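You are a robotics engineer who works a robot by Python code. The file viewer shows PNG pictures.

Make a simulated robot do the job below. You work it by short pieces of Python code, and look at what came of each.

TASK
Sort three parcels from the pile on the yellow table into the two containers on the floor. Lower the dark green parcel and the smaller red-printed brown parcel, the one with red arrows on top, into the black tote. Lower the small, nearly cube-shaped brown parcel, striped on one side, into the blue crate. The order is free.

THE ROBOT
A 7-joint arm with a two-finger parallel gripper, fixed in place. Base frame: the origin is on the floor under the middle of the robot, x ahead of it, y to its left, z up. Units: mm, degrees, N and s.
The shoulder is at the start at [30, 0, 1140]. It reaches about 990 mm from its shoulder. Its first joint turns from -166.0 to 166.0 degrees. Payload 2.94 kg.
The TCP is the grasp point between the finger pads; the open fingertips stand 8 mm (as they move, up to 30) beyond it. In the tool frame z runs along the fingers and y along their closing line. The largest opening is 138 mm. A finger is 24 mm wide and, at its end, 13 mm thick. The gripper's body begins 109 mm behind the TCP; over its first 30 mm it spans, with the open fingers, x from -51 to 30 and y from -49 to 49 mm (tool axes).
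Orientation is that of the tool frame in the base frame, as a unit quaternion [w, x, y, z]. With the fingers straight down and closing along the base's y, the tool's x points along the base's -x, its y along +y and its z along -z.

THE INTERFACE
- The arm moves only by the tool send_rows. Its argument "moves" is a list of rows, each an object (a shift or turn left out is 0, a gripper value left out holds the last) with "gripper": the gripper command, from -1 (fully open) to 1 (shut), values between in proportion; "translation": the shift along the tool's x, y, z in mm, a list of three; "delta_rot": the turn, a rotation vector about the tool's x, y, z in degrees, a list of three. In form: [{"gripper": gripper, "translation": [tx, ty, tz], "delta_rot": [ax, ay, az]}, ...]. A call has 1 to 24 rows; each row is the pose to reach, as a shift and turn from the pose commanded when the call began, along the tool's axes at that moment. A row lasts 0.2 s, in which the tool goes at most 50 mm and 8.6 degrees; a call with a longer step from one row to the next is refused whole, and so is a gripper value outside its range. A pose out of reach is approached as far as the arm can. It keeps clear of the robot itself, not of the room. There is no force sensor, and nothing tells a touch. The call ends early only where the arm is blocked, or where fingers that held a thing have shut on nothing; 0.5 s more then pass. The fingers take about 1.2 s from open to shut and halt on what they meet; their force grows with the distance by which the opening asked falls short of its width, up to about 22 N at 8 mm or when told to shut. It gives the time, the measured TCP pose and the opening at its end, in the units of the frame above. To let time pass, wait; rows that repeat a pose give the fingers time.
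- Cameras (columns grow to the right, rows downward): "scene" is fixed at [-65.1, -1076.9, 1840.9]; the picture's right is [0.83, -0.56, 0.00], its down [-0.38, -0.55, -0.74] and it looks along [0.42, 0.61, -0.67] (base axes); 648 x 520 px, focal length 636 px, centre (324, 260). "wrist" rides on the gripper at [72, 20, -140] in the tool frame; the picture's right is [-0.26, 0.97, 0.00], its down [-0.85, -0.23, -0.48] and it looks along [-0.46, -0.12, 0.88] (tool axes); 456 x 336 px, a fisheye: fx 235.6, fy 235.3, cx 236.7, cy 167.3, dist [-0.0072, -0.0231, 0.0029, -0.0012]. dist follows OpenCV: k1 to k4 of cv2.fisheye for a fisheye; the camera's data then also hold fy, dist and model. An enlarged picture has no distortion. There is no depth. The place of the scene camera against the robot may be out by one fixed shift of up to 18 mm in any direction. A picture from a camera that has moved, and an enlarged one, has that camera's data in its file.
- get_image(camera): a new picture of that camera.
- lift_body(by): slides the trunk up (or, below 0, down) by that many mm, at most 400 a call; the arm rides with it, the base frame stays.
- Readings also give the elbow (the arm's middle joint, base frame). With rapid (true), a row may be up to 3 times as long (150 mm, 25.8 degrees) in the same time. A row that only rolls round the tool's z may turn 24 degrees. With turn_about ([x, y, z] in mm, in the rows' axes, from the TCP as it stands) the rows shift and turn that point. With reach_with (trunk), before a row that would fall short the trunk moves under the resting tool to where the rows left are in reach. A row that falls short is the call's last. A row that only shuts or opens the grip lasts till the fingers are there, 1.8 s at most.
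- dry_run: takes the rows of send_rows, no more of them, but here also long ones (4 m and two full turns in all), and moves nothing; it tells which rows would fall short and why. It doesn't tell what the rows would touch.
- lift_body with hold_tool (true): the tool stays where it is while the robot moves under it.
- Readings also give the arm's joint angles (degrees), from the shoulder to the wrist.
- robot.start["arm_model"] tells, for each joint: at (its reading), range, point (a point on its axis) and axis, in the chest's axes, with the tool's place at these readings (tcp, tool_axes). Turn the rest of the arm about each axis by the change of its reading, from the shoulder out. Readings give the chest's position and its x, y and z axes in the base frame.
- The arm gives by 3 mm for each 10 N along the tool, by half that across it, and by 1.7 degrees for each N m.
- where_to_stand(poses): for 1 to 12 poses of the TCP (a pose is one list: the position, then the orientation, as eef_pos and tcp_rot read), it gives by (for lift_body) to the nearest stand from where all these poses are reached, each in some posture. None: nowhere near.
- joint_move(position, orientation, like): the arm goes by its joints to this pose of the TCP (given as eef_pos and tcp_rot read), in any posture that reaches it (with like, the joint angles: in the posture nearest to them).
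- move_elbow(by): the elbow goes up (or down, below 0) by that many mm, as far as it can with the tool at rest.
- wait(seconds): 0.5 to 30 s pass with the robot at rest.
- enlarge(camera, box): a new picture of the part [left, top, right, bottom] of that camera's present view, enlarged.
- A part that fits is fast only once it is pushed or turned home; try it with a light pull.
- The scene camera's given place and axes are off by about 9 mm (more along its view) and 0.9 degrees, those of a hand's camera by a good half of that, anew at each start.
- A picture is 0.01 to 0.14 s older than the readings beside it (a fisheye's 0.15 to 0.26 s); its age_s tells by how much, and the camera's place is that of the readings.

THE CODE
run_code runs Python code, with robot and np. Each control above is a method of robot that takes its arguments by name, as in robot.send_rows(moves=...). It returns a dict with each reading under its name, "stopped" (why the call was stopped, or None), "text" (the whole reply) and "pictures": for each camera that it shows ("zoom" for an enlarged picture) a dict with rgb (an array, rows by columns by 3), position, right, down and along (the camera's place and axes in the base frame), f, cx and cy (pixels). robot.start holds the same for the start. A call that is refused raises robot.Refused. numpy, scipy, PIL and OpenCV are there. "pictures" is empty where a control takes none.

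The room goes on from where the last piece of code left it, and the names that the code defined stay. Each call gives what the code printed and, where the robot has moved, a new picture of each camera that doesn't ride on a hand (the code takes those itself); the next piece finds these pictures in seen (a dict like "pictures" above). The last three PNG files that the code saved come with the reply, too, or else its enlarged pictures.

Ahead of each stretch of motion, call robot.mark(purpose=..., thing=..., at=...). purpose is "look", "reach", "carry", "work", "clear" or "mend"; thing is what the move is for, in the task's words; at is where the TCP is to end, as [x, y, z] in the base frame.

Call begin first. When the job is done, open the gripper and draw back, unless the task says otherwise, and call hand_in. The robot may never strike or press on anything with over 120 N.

Request:
begin()

```text
The code runs in /workdir/runs/start0.
time_s: 0.0
eef_pos: [503.7, -85.7, 1114.3]
tcp_rot: [0.001, 0.0, 1.0, 0.001]
opening: 138.0
joint angles: [7.3, 17.6, -3.7, 92.2, 1.2, 70.2, -11.2]
elbow: [170.0, -19.8, 1473.9]
trunk travel left (down, up): [-360.0, 94.0]
chest position: [0.3, -0.2, 1140.8]
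chest axes: [[1.0, 0.0, 0.0], [0.0, 1.0, 0.0], [0.0, 0.0, 1.0]]
at 0 s; pictures: scene
```

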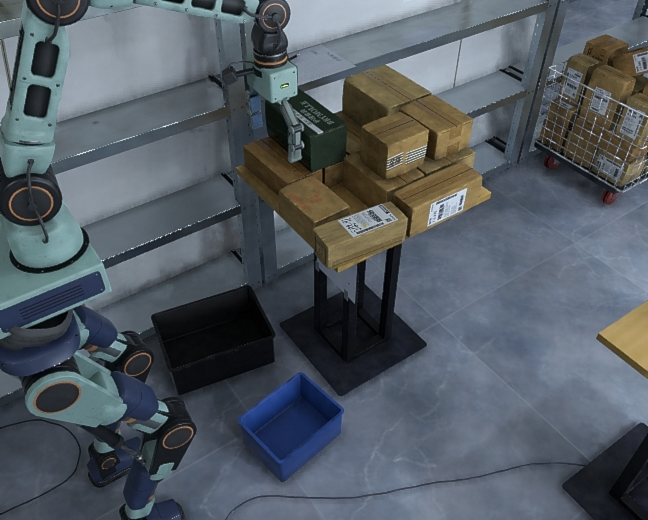

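```python
import cv2
from PIL import Image
print(robot.start.keys())
print(robot.start['arm_model'])
def save(p,name):
    Image.fromarray(p['rgb']).save(name)
r=robot.enlarge(camera='scene',box=[220,50,500,290]); print(r['text']); Z1=r['pictures']['zoom']; save(Z1,'z1.png')
print({k:v for k,v in Z1.items() if k!='rgb'},Z1['rgb'].shape)
r=robot.enlarge(camera='scene',box=[130,260,400,500]); Z2=r['pictures']['zoom']; save(Z2,'z2.png')
r=robot.get_image(camera='wrist'); W0=r['pictures']['wrist']; save(W0,'w0.png')
print({k:v for k,v in W0.items() if k!='rgb'})
S0=robot.start['pictures']['scene']
print({k:v for k,v in S0.items() if k!='rgb'})
```

```text
dict_keys(['stopped', 'text', 'time_s', 'eef_pos', 'tcp_rot', 'opening', 'joint angles', 'elbow', 'trunk travel left (down, up)', 'chest position', 'chest axes', 'pictures', 'arm_model'])
{'at': [7.27, 17.6, -3.72, 92.19, 1.19, 70.25, -11.21], 'range': [[-164.0, 164.0], [-84.0, 118.0], [-147.0, 147.0], [2.0, 147.0], [-164.0, 164.0], [-115.0, 115.0], [-172.0, 172.0]], 'point': [[30.0, 0.0, -140.0], [30.0, 0.0, 0.0], [62.4, -4.1, 102.9], [170.0, -20.1, 332.8], [284.8, -42.1, 327.2], [504.6, -85.7, 246.7], [504.6, -85.7, 176.7]], 'axis': [[0.0, 0.0, -1.0], [0.1265, 0.992, 0.0], [0.2999, -0.0382, 0.9532], [0.1875, 0.9821, -0.0196], [0.9232, -0.183, -0.3379], [0.1944, 0.9809, 0.0], [0.0, 0.0, -1.0]], 'slides': [False, False, False, False, False, False, False], 'tcp': [504.6, -85.7, -25.3], 'tool_axes': [[-1.0, 0.0, 0.0], [0.0, 1.0, 0.0], [0.0, 0.0, -1.0]]}
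2.17 times; it has an f, cx and cy of its own
{'position': array([  -65.1, -1076.9,  1840.9]), 'right': array([ 0.8255, -0.5644,  0.    ]), 'down': array([-0.3789, -0.5543, -0.7411]), 'along': array([ 0.4182,  0.6118, -0.6714]), 'f': 1377.6, 'cx': 246.0, 'cy': 455.0, 'age_s': 0.104} (520, 648, 3)
{'position': array([ 431.5,  -65.7, 1254.5]), 'right': array([2.625e-01, 9.650e-01, 2.000e-04]), 'down': array([ 0.8486, -0.2308,  0.4762]), 'along': array([ 0.4595, -0.1248, -0.8794]), 'f': 235.6, 'cx': 236.7, 'cy': 167.3, 'fy': 235.3, 'dist': array([-0.0072, -0.0231,  0.0029, -0.0012]), 'model': 'fisheye', 'age_s': 0.211}
{'position': array([  -65.1, -1076.9,  1840.9]), 'right': array([ 0.8255, -0.5644,  0.    ]), 'down': array([-0.3789, -0.5543, -0.7411]), 'along': array([ 0.4182,  0.6118, -0.6714]), 'f': 635.8, 'cx': 324.0, 'cy': 260.0, 'age_s': 0.104}
at 0 s; pictures: z1.png, z2.png, w0.png
```

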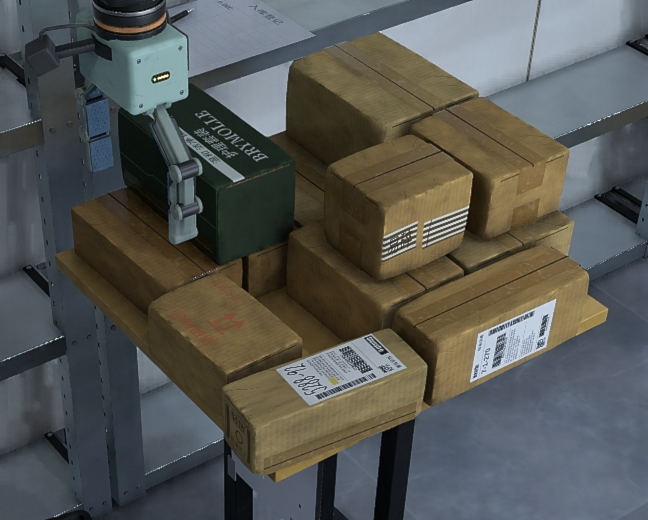

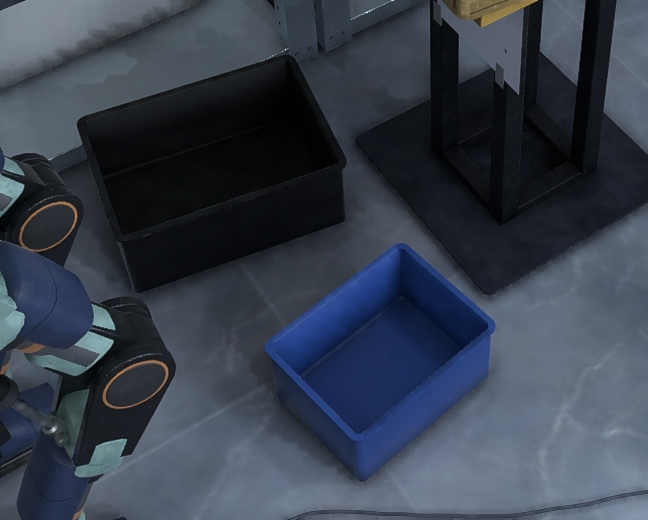

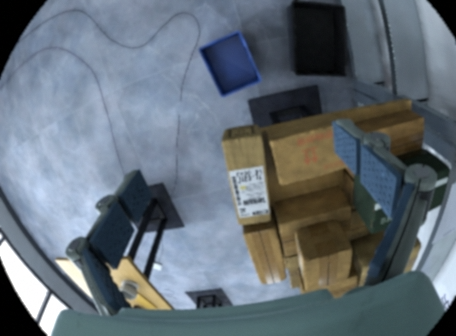

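```python
def zoom(cam,box,name=None):
    r=robot.enlarge(camera=cam,box=box); p=r['pictures']['zoom']
    if name: save(p,name)
    return p
WZ1=zoom('wrist',[210,80,456,300],'wz1.png')
WZ2=zoom('wrist',[185,0,365,125],'wz2.png')
Z3=zoom('scene',[232,80,372,260],'z3.png')
for p in (WZ1,WZ2,Z3): print({k:v for k,v in p.items() if k!='rgb'},p['rgb'].shape)
```

```text
{'position': array([ 431.5,  -65.7, 1254.5]), 'right': array([2.625e-01, 9.650e-01, 2.000e-04]), 'down': array([ 0.8486, -0.2308,  0.4762]), 'along': array([ 0.4595, -0.1248, -0.8794]), 'f': 164.7, 'cx': 102.6, 'cy': 102.6, 'age_s': 0.211} (456, 456, 3)
{'position': array([ 431.5,  -65.7, 1254.5]), 'right': array([2.625e-01, 9.650e-01, 2.000e-04]), 'down': array([ 0.8486, -0.2308,  0.4762]), 'along': array([ 0.4595, -0.1248, -0.8794]), 'f': 427.8, 'cx': 117.9, 'cy': 487.6, 'age_s': 0.211} (456, 456, 3)
{'position': array([  -65.1, -1076.9,  1840.9]), 'right': array([ 0.8255, -0.5644,  0.    ]), 'down': array([-0.3789, -0.5543, -0.7411]), 'along': array([ 0.4182,  0.6118, -0.6714]), 'f': 1836.7, 'cx': 387.6, 'cy': 520.0, 'age_s': 0.104} (520, 648, 3)
at 0 s; pictures: wz1.png, wz2.png, z3.png
```

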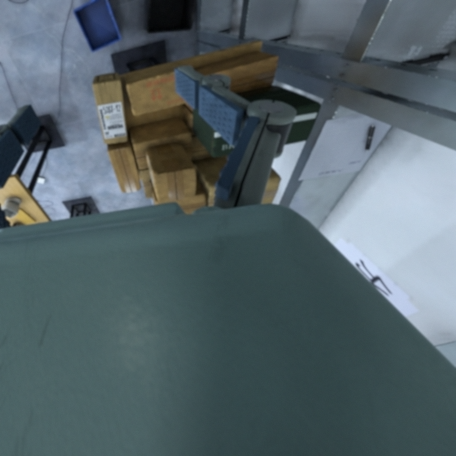

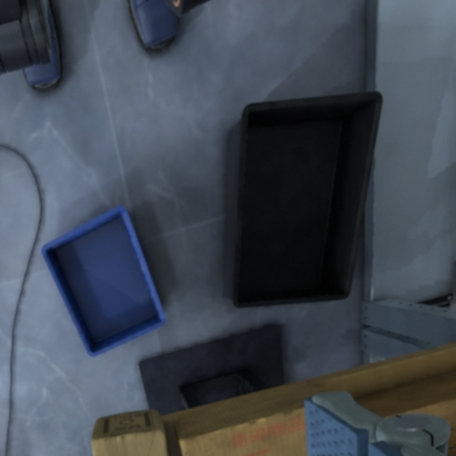

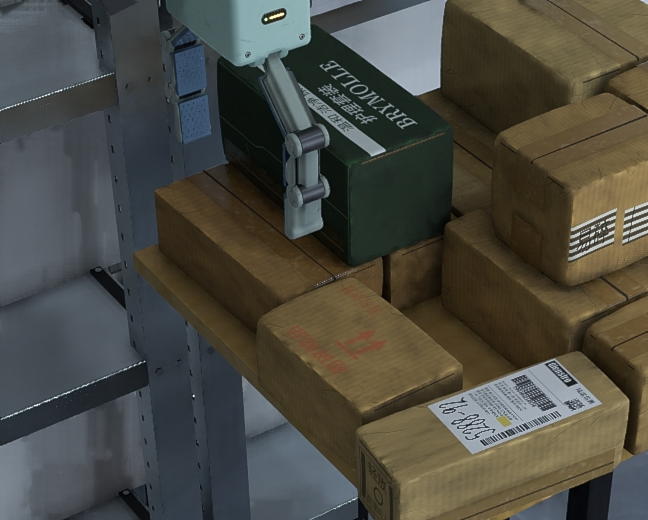

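```python
from scipy.spatial.transform import Rotation as Rot
def ray(p,uv):
    u,v=uv
    if p.get('model')=='fisheye':
        K=np.array([[p['f'],0,p['cx']],[0,p['fy'],p['cy']],[0,0,1]])
        x,y=cv2.fisheye.undistortPoints(np.array([[[u,v]]],float),K,np.array(p['dist']))[0,0]
    else:
        x=(u-p['cx'])/p['f']; y=(v-p['cy'])/p['f']
    d=x*np.array(p['right'])+y*np.array(p['down'])+np.array(p['along'])
    return np.array(p['position'],float),d/np.linalg.norm(d)
def atz(p,uv,z):
    o,d=ray(p,uv); return o+d*(z-o[2])/d[2]
def proj(p,X):
    X=np.atleast_2d(X).astype(float)-p['position']
    c=np.stack([X@p['right'],X@p['down'],X@p['along']],1)
    if p.get('model')=='fisheye':
        r=np.hypot(c[:,0],c[:,1]); th=np.arctan2(r,c[:,2]); k=p['dist']
        td=th*(1+k[0]*th**2+k[1]*th**4+k[2]*th**6+k[3]*th**8)
        return np.stack([p['cx']+p['f']*td*c[:,0]/r,p['cy']+p['fy']*td*c[:,1]/r],1)
    return np.stack([p['cx']+p['f']*c[:,0]/c[:,2],p['cy']+p['f']*c[:,1]/c[:,2]],1)
def tri(*obs):
    A=np.zeros((3,3));b=np.zeros(3);rs=[]
    for p,uv in obs:
        o,d=ray(p,uv); M=np.eye(3)-np.outer(d,d);A+=M;b+=M@o;rs.append((M,o))
    X=np.linalg.solve(A,b)
    return X.round(1),[round(float(np.linalg.norm(M@(X-o))),1) for M,o in rs]
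def show(p,name,s=2,gamma=0.7,lines=None,grid=True):
    im=(255*(p['rgb']/255.)**gamma).astype(np.uint8)
    im=cv2.resize(im,None,fx=s,fy=s,interpolation=cv2.INTER_CUBIC)
    if lines:
        for a,b,c in lines:
            t=np.linspace(0,1,12)[:,None]
            q=(proj(p,np.array(a)*(1-t)+np.array(b)*t))*s
            cv2.polylines(im,[np.round(q*8).astype(np.int32)],False,c,1,cv2.LINE_AA,3)
    Image.fromarray(im).save(name)
np.set_printoptions(suppress=True,precision=2)
WZ3=zoom('wrist',[215,105,365,255]); show(WZ3,'a.png')
WZ4=zoom('wrist',[265,190,375,300]); show(WZ4,'b.png')
show(W0,'c.png',s=3)
for p in (WZ3,WZ4): print({k:v for k,v in p.items() if k!='rgb'},p['rgb'].shape)
```

```text
{'position': array([ 431.5,  -65.7, 1254.5]), 'right': array([0.26, 0.96, 0.  ]), 'down': array([ 0.85, -0.23,  0.48]), 'along': array([ 0.46, -0.12, -0.88]), 'f': 609.8, 'cx': 60.1, 'cy': 185.9, 'age_s': 0.211} (456, 456, 3)
{'position': array([ 431.5,  -65.7, 1254.5]), 'right': array([0.26, 0.96, 0.  ]), 'down': array([ 0.85, -0.23,  0.48]), 'along': array([ 0.46, -0.12, -0.88]), 'f': 689.2, 'cx': -83.5, 'cy': -64.8, 'age_s': 0.211} (456, 456, 3)
at 0 s; pictures: a.png, b.png, c.png
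```

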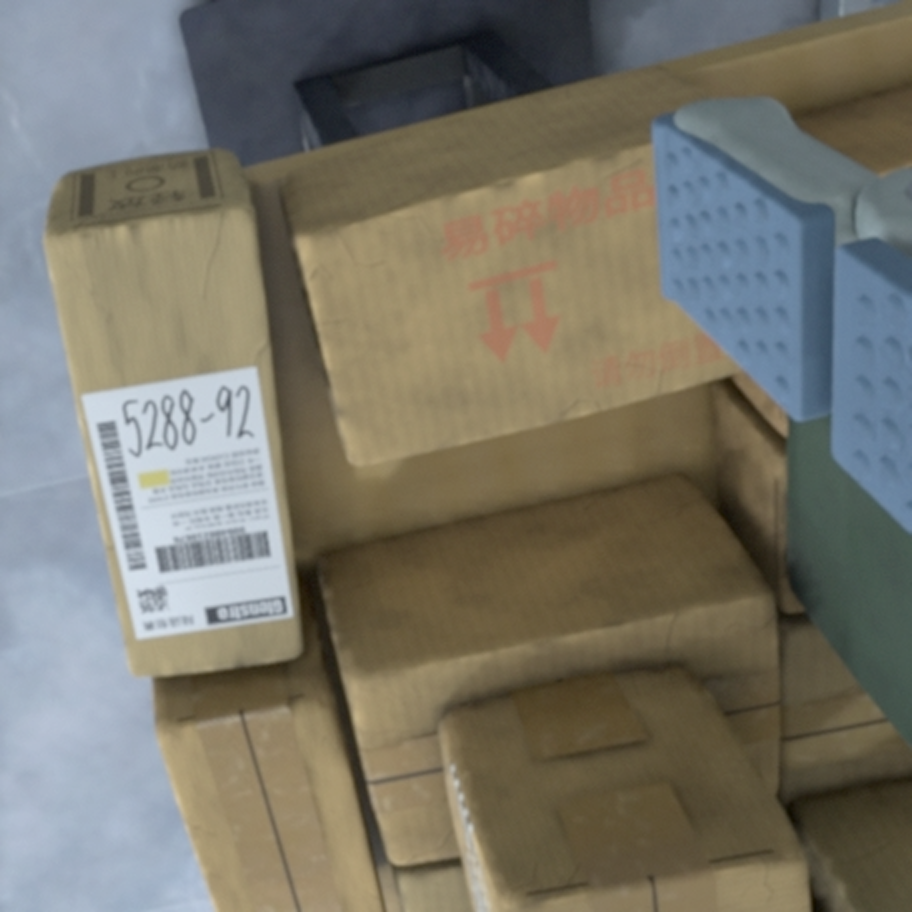

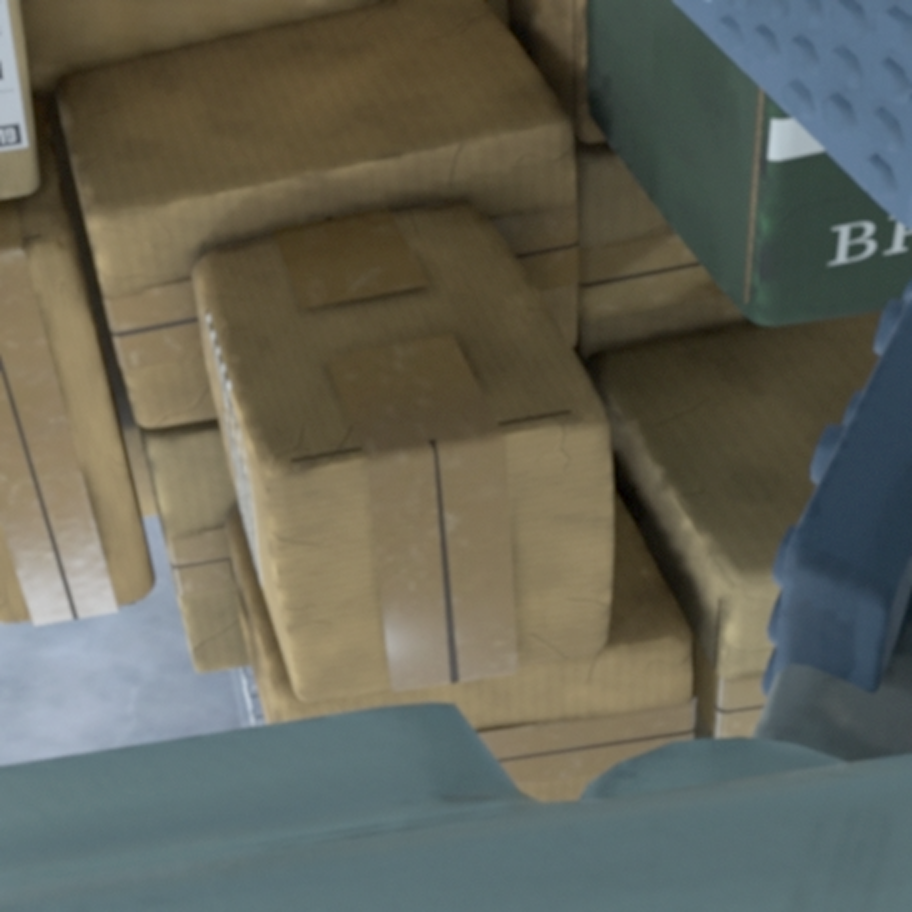

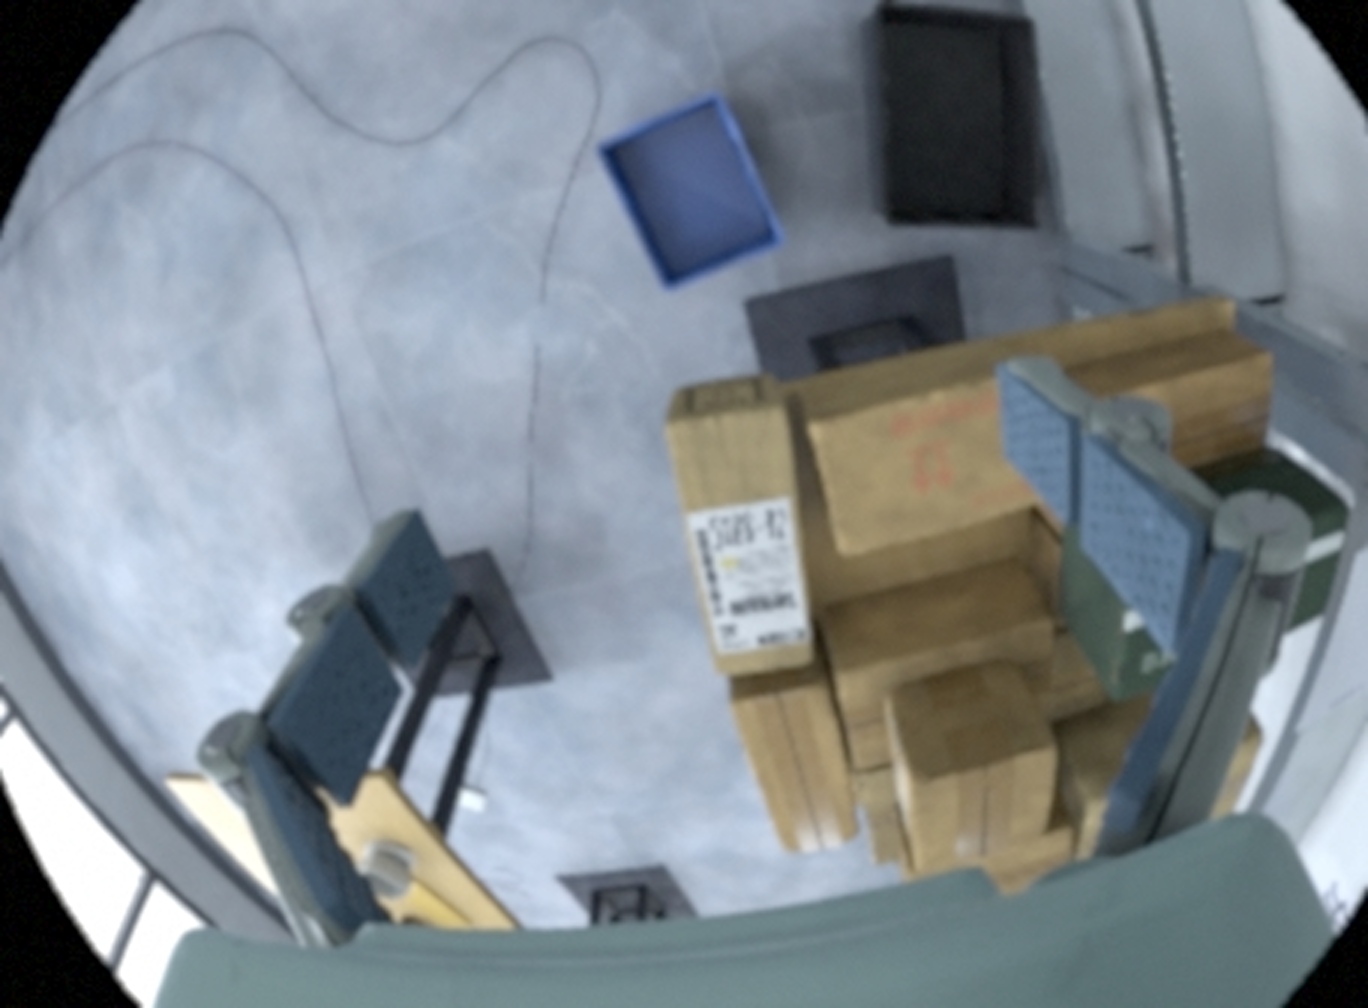

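```python
Z4=zoom('scene',[270,160,415,276]); show(Z4,'a.png')
Z5=zoom('scene',[330,90,455,200]); show(Z5,'b.png')
Z6=zoom('scene',[235,75,365,195]); show(Z6,'c.png',gamma=0.6)
```

```text
at 0 s; pictures: a.png, b.png, c.png
```

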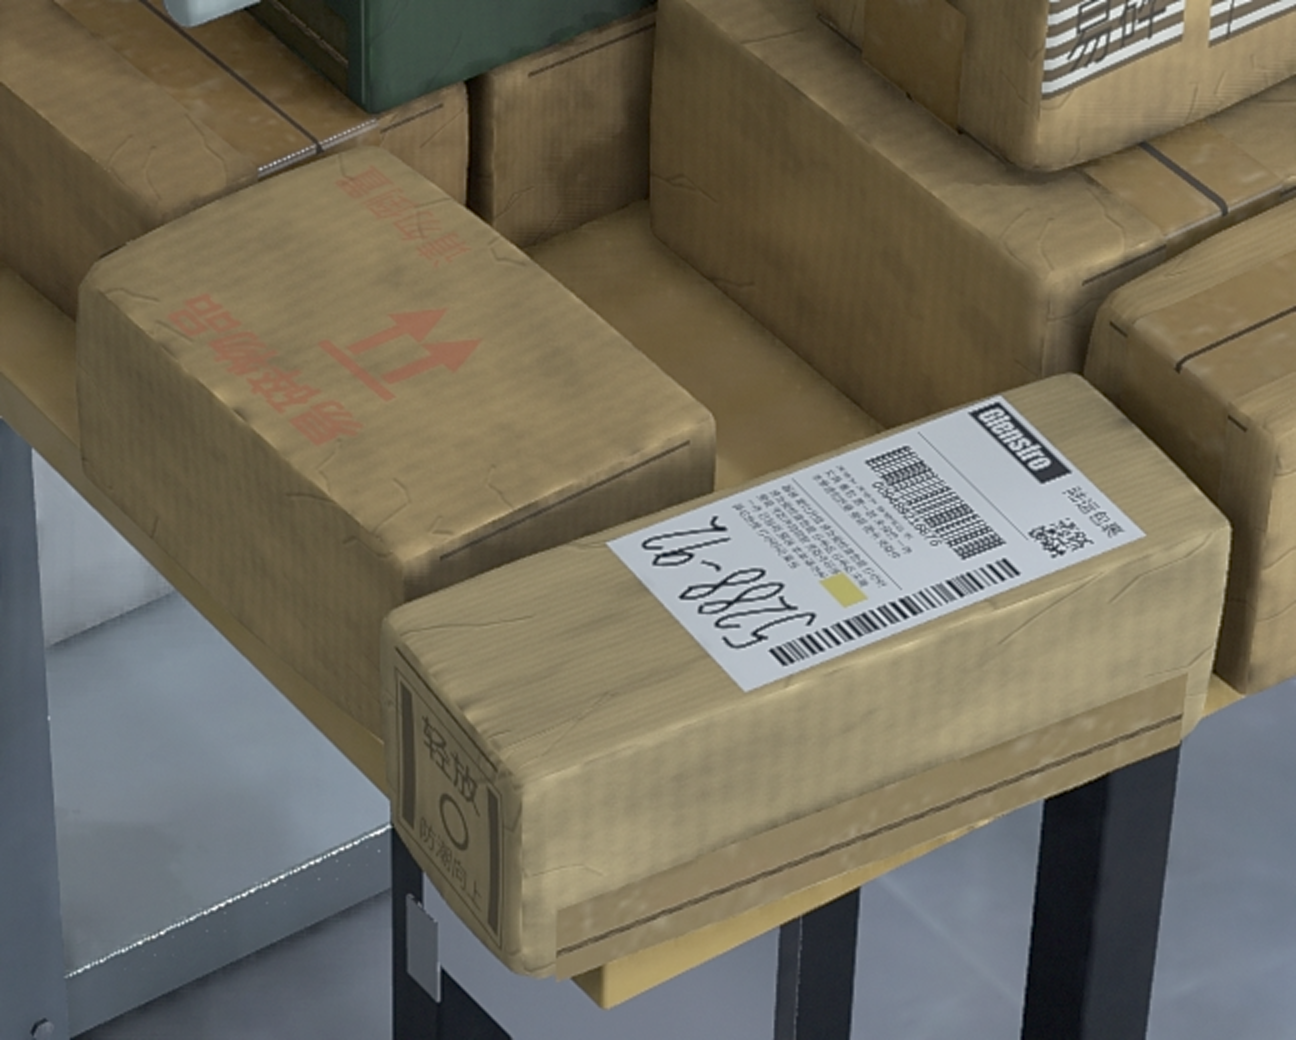

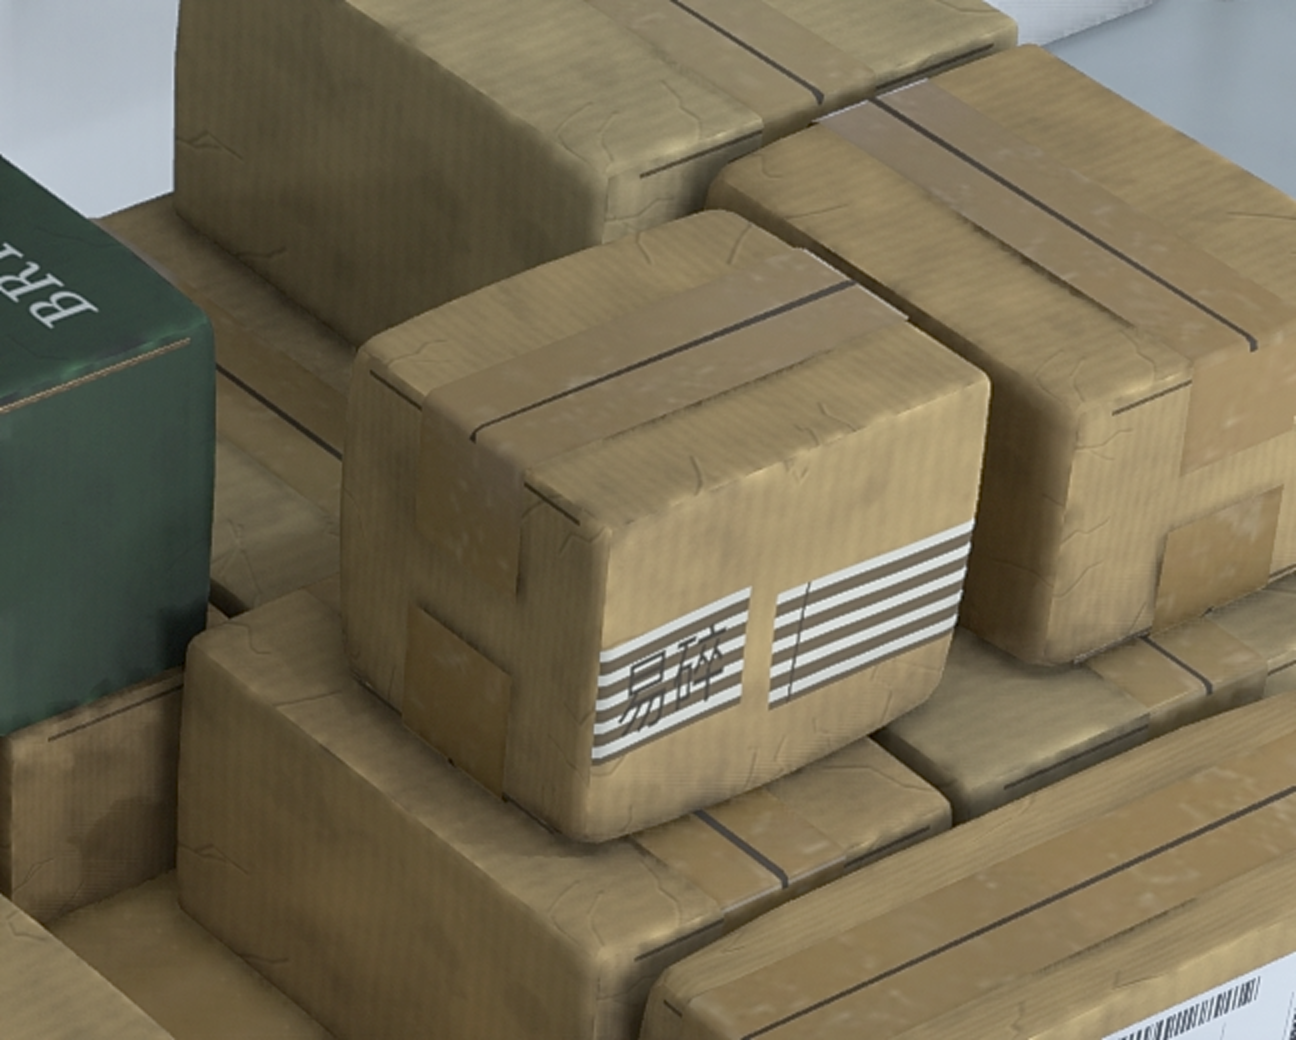

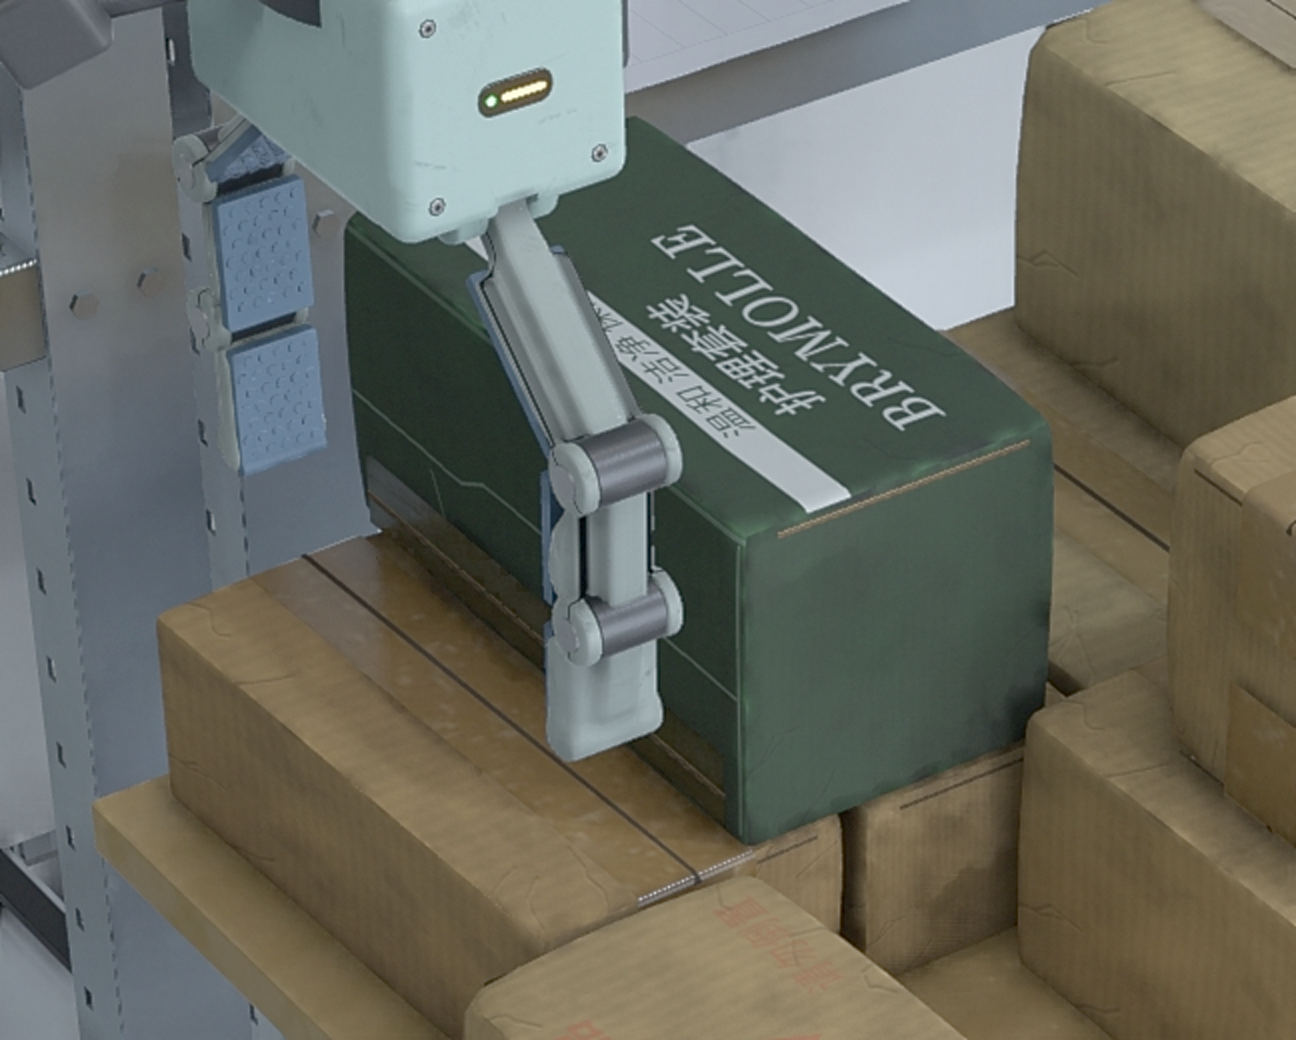

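```python
h=lambda u,v:(u/2,v/2)
M={'lab1':((Z4,h(608,543)),(WZ3,h(257,366))),
'lab2':((Z4,h(745,692)),(WZ3,h(82,394))),
'lab3':((Z4,h(1145,533)),(WZ3,h(138,639))),
'lab4':((Z4,h(1001,396)),(WZ3,h(293,618))),
'arr1':((Z4,h(445,308)),(WZ3,h(546,352))),
'arr2':((Z4,h(480,339)),(WZ3,h(503,362))),
'bar1':((Z4,h(323,344)),(WZ3,h(555,266))),
'bar2':((Z4,h(392,397)),(WZ3,h(470,288))),
'red_c1':((Z4,h(402,560)),(WZ3,h(298,236))),
'red_c2':((Z4,h(712,412)),(WZ3,h(352,465))),
'cube1':((Z5,h(474,436)),(WZ4,h(433,440))),
'cube2':((Z5,h(852,283)),(WZ4,h(455,682))),
'gs1':((Z6,h(810,512)),(WZ4,h(770,119))),
'gs2':((Z6,h(851,495)),(WZ4,h(768,162))),
'under':((Z5,h(785,882)),(WZ4,h(112,334))),
'b1':((Z2,(266,347)),(WZ2,(124,207))),
'b2':((Z2,(401,243)),(WZ2,(165,321))),
'b3':((Z2,(495,326)),(WZ2,(91,356))),
'b4':((Z2,(360,441)),(WZ2,(42,247))),
't1':((Z2,(120,240)),(WZ2,(243,104))),
't2':((Z2,(77,120)),(WZ2,(382,92))),
't3':((Z2,(292,54)),(WZ2,(349,298))),
't4':((Z2,(347,165)),(WZ2,(234,306))),
'foot1':((Z2,(356,137)),(WZ2,(283,323))),
'foot2':((Z2,(488,294)),(WZ2,(139,361))),
}
for k,v in M.items(): print(k,*tri(*v))
for y in (-85.7+69,-85.7-69,-85.7-82):
  print(proj(Z6,[[503.7-12,y,1106.3],[503.7+12,y,1106.3]])*2)
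print(proj(WZ3,[[503.7-12,-85.7+69,1106.3],[503.7+12,-85.7+69,1106.3]])*2)
```

```text
lab1 [659.1 -73.5 849.2] [4.1, 4.1]
lab2 [ 656.4 -141.8  843.7] [4.2, 4.2]
lab3 [ 785.5 -152.3  843.6] [7.5, 7.5]
lab4 [788.1 -84.  847.8] [7.4, 7.4]
arr1 [674.5  29.9 861. ] [4.0, 4.0]
arr2 [676.3  14.8 858.3] [4.1, 4.1]
bar1 [638.4  36.4 861.1] [1.8, 1.8]
bar2 [641.6   6.9 858.4] [2.9, 2.9]
red_c1 [608.5 -48.2 851. ] [2.4, 2.4]
red_c2 [712.8 -46.6 852.7] [6.3, 6.3]
cube1 [836.4  22.4 971.1] [12.7, 12.7]
cube2 [974.5  25.1 969. ] [14.7, 14.7]
gs1 [724.8 112.2 974.4] [9.9, 9.9]
gs2 [740.6 113.2 973.9] [10.1, 10.1]
under [881.4 -68.8 862.8] [10.2, 10.2]
b1 [344.4 -27.6 195. ] [4.6, 4.6]
b2 [584.3   3.9 219.6] [0.8, 0.8]
b3 [ 618.3 -183.   206.2] [0.9, 0.9]
b4 [ 372.9 -220.1  192.2] [1.1, 1.1]
t1 [248.9 224.2 233.6] [8.3, 8.3]
t2 [294.4 472.9 236.7] [14.3, 14.3]
t3 [627.8 384.8 276. ] [6.4, 6.4]
t4 [587.1 154.1 248.9] [3.2, 3.2]
foot1 [678.1 290.8 130.2] [1.4, 1.4]
foot2 [682.5 -76.5 108.1] [2.4, 2.4]
[[299.89 584.37]
 [382.76 555.57]]
[[596.13 844.37]
 [682.09 811.69]]
[[626.05 870.62]
 [712.3  837.54]]
[[626.58 124.49]
 [639.46 293.71]]
at 0 s; pictures: none, as the robot has not moved
```

```python
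Z7=zoom('scene',[430,290,648,520]); show(Z7,'a.png',s=2)
WZ5=zoom('wrist',[100,160,220,280]); show(WZ5,'b.png')
WZ6=zoom('wrist',[190,20,330,140]); show(WZ6,'c.png',gamma=0.6)
```

```text
at 0 s; pictures: a.png, b.png, c.png
```

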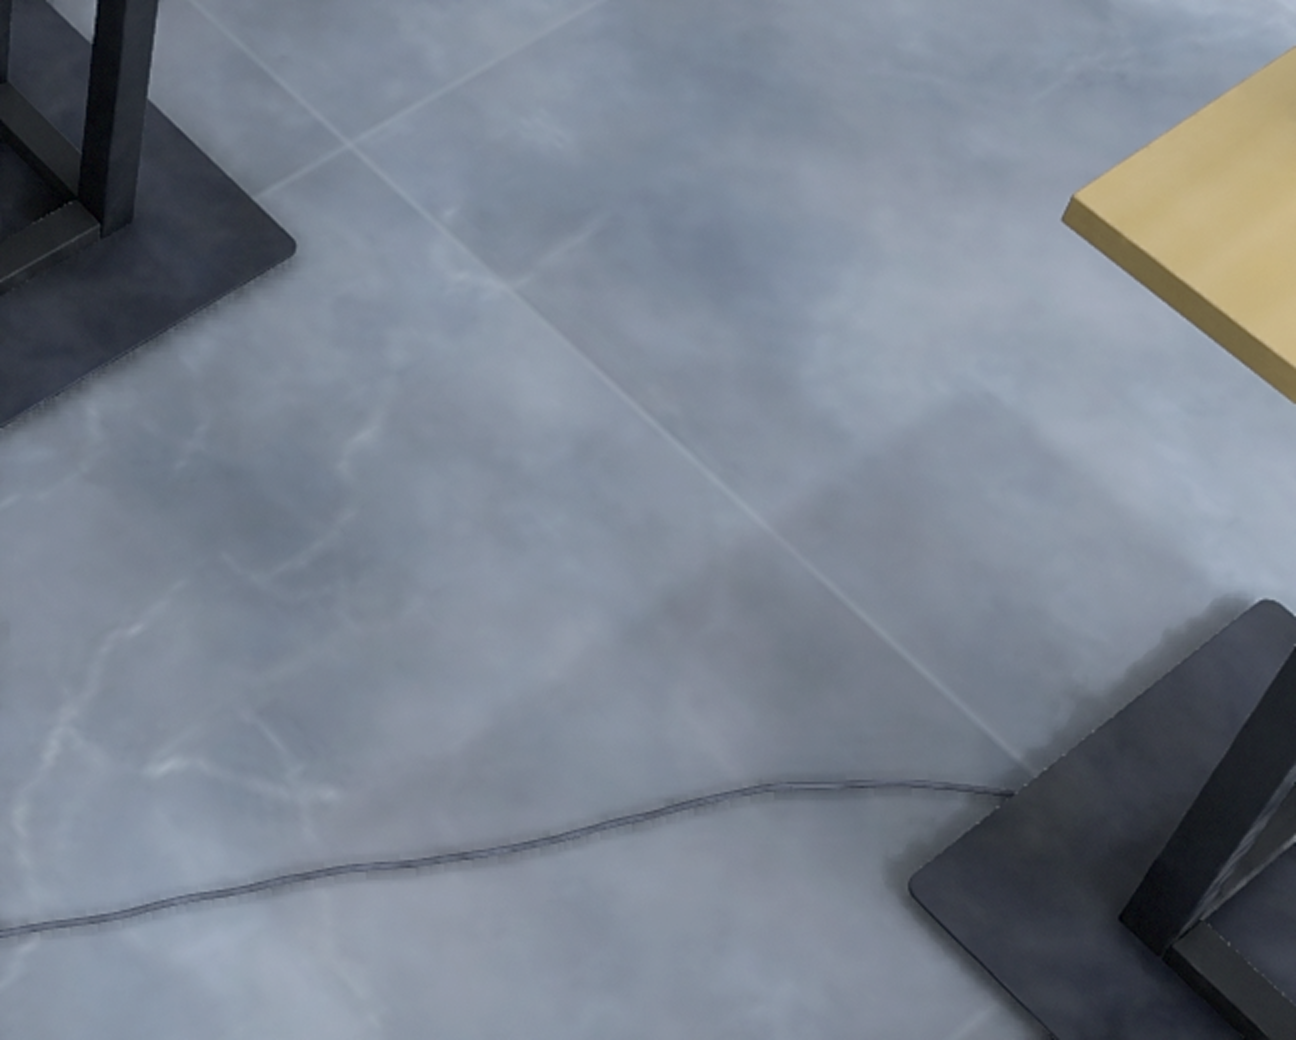

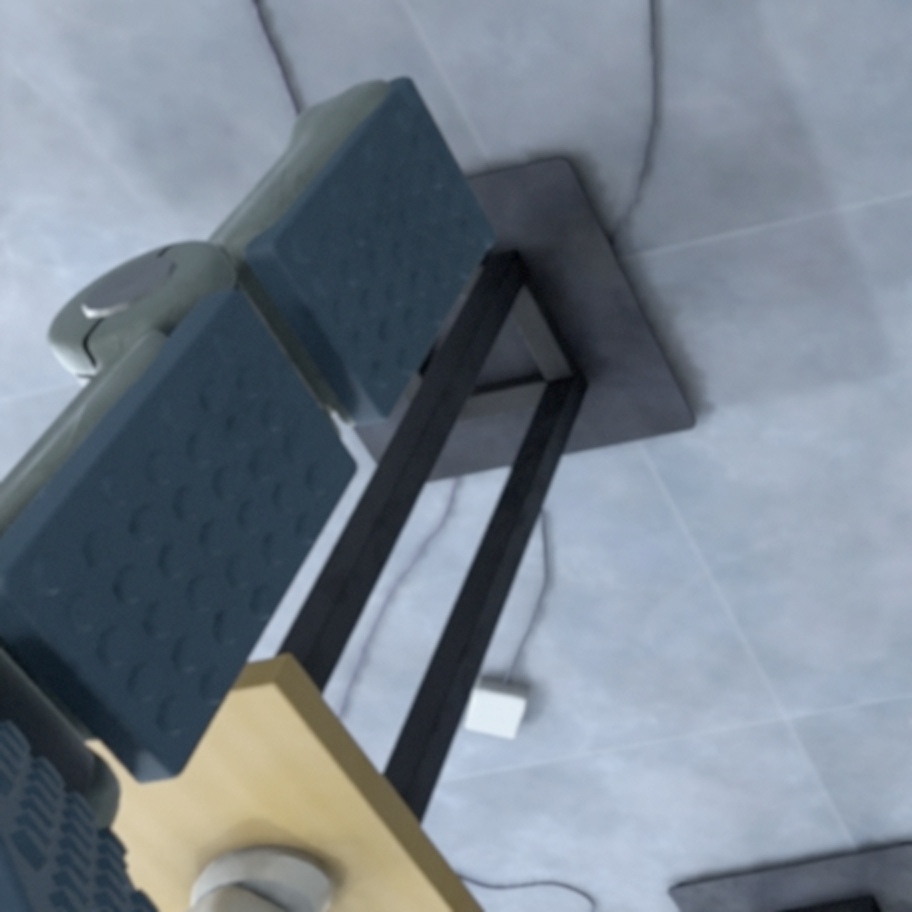

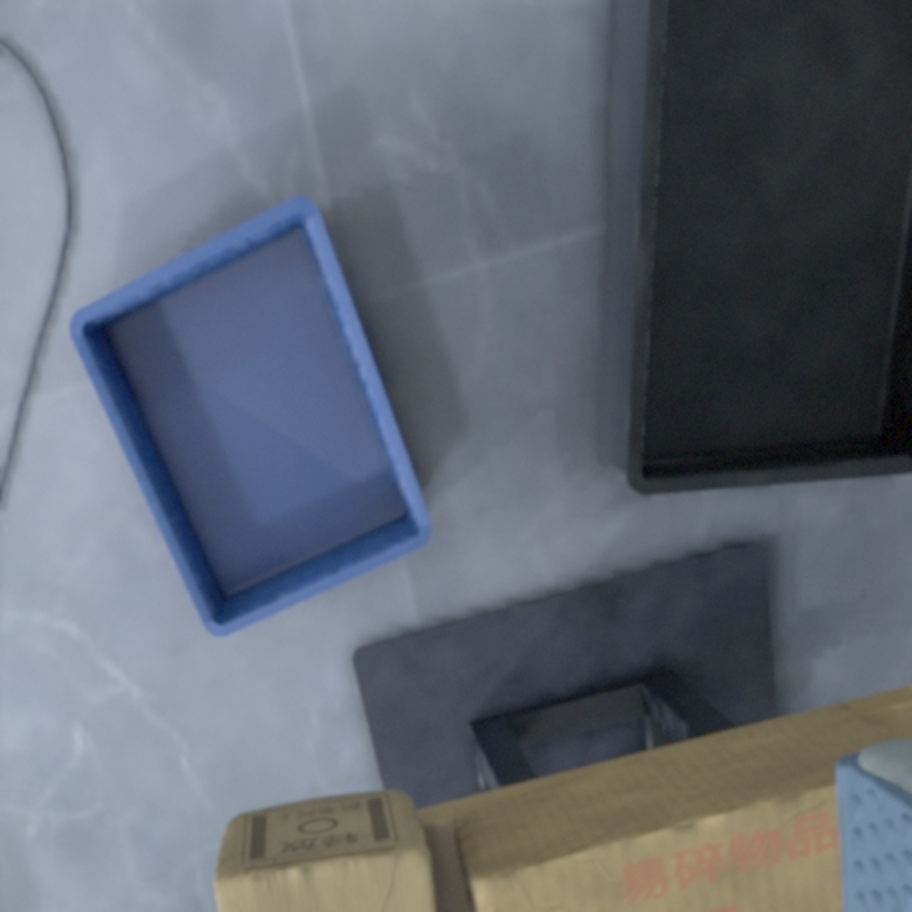

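```python
Z8=zoom('scene',[225,280,445,490]); show(Z8,'a.png',s=2,gamma=0.6)
Z9=zoom('scene',[135,270,295,405]); show(Z9,'b.png',s=2,gamma=0.45)
WZ7=zoom('wrist',[275,0,365,90]); show(WZ7,'c.png',gamma=0.45)
```

```text
at 0 s; pictures: a.png, b.png, c.png
```

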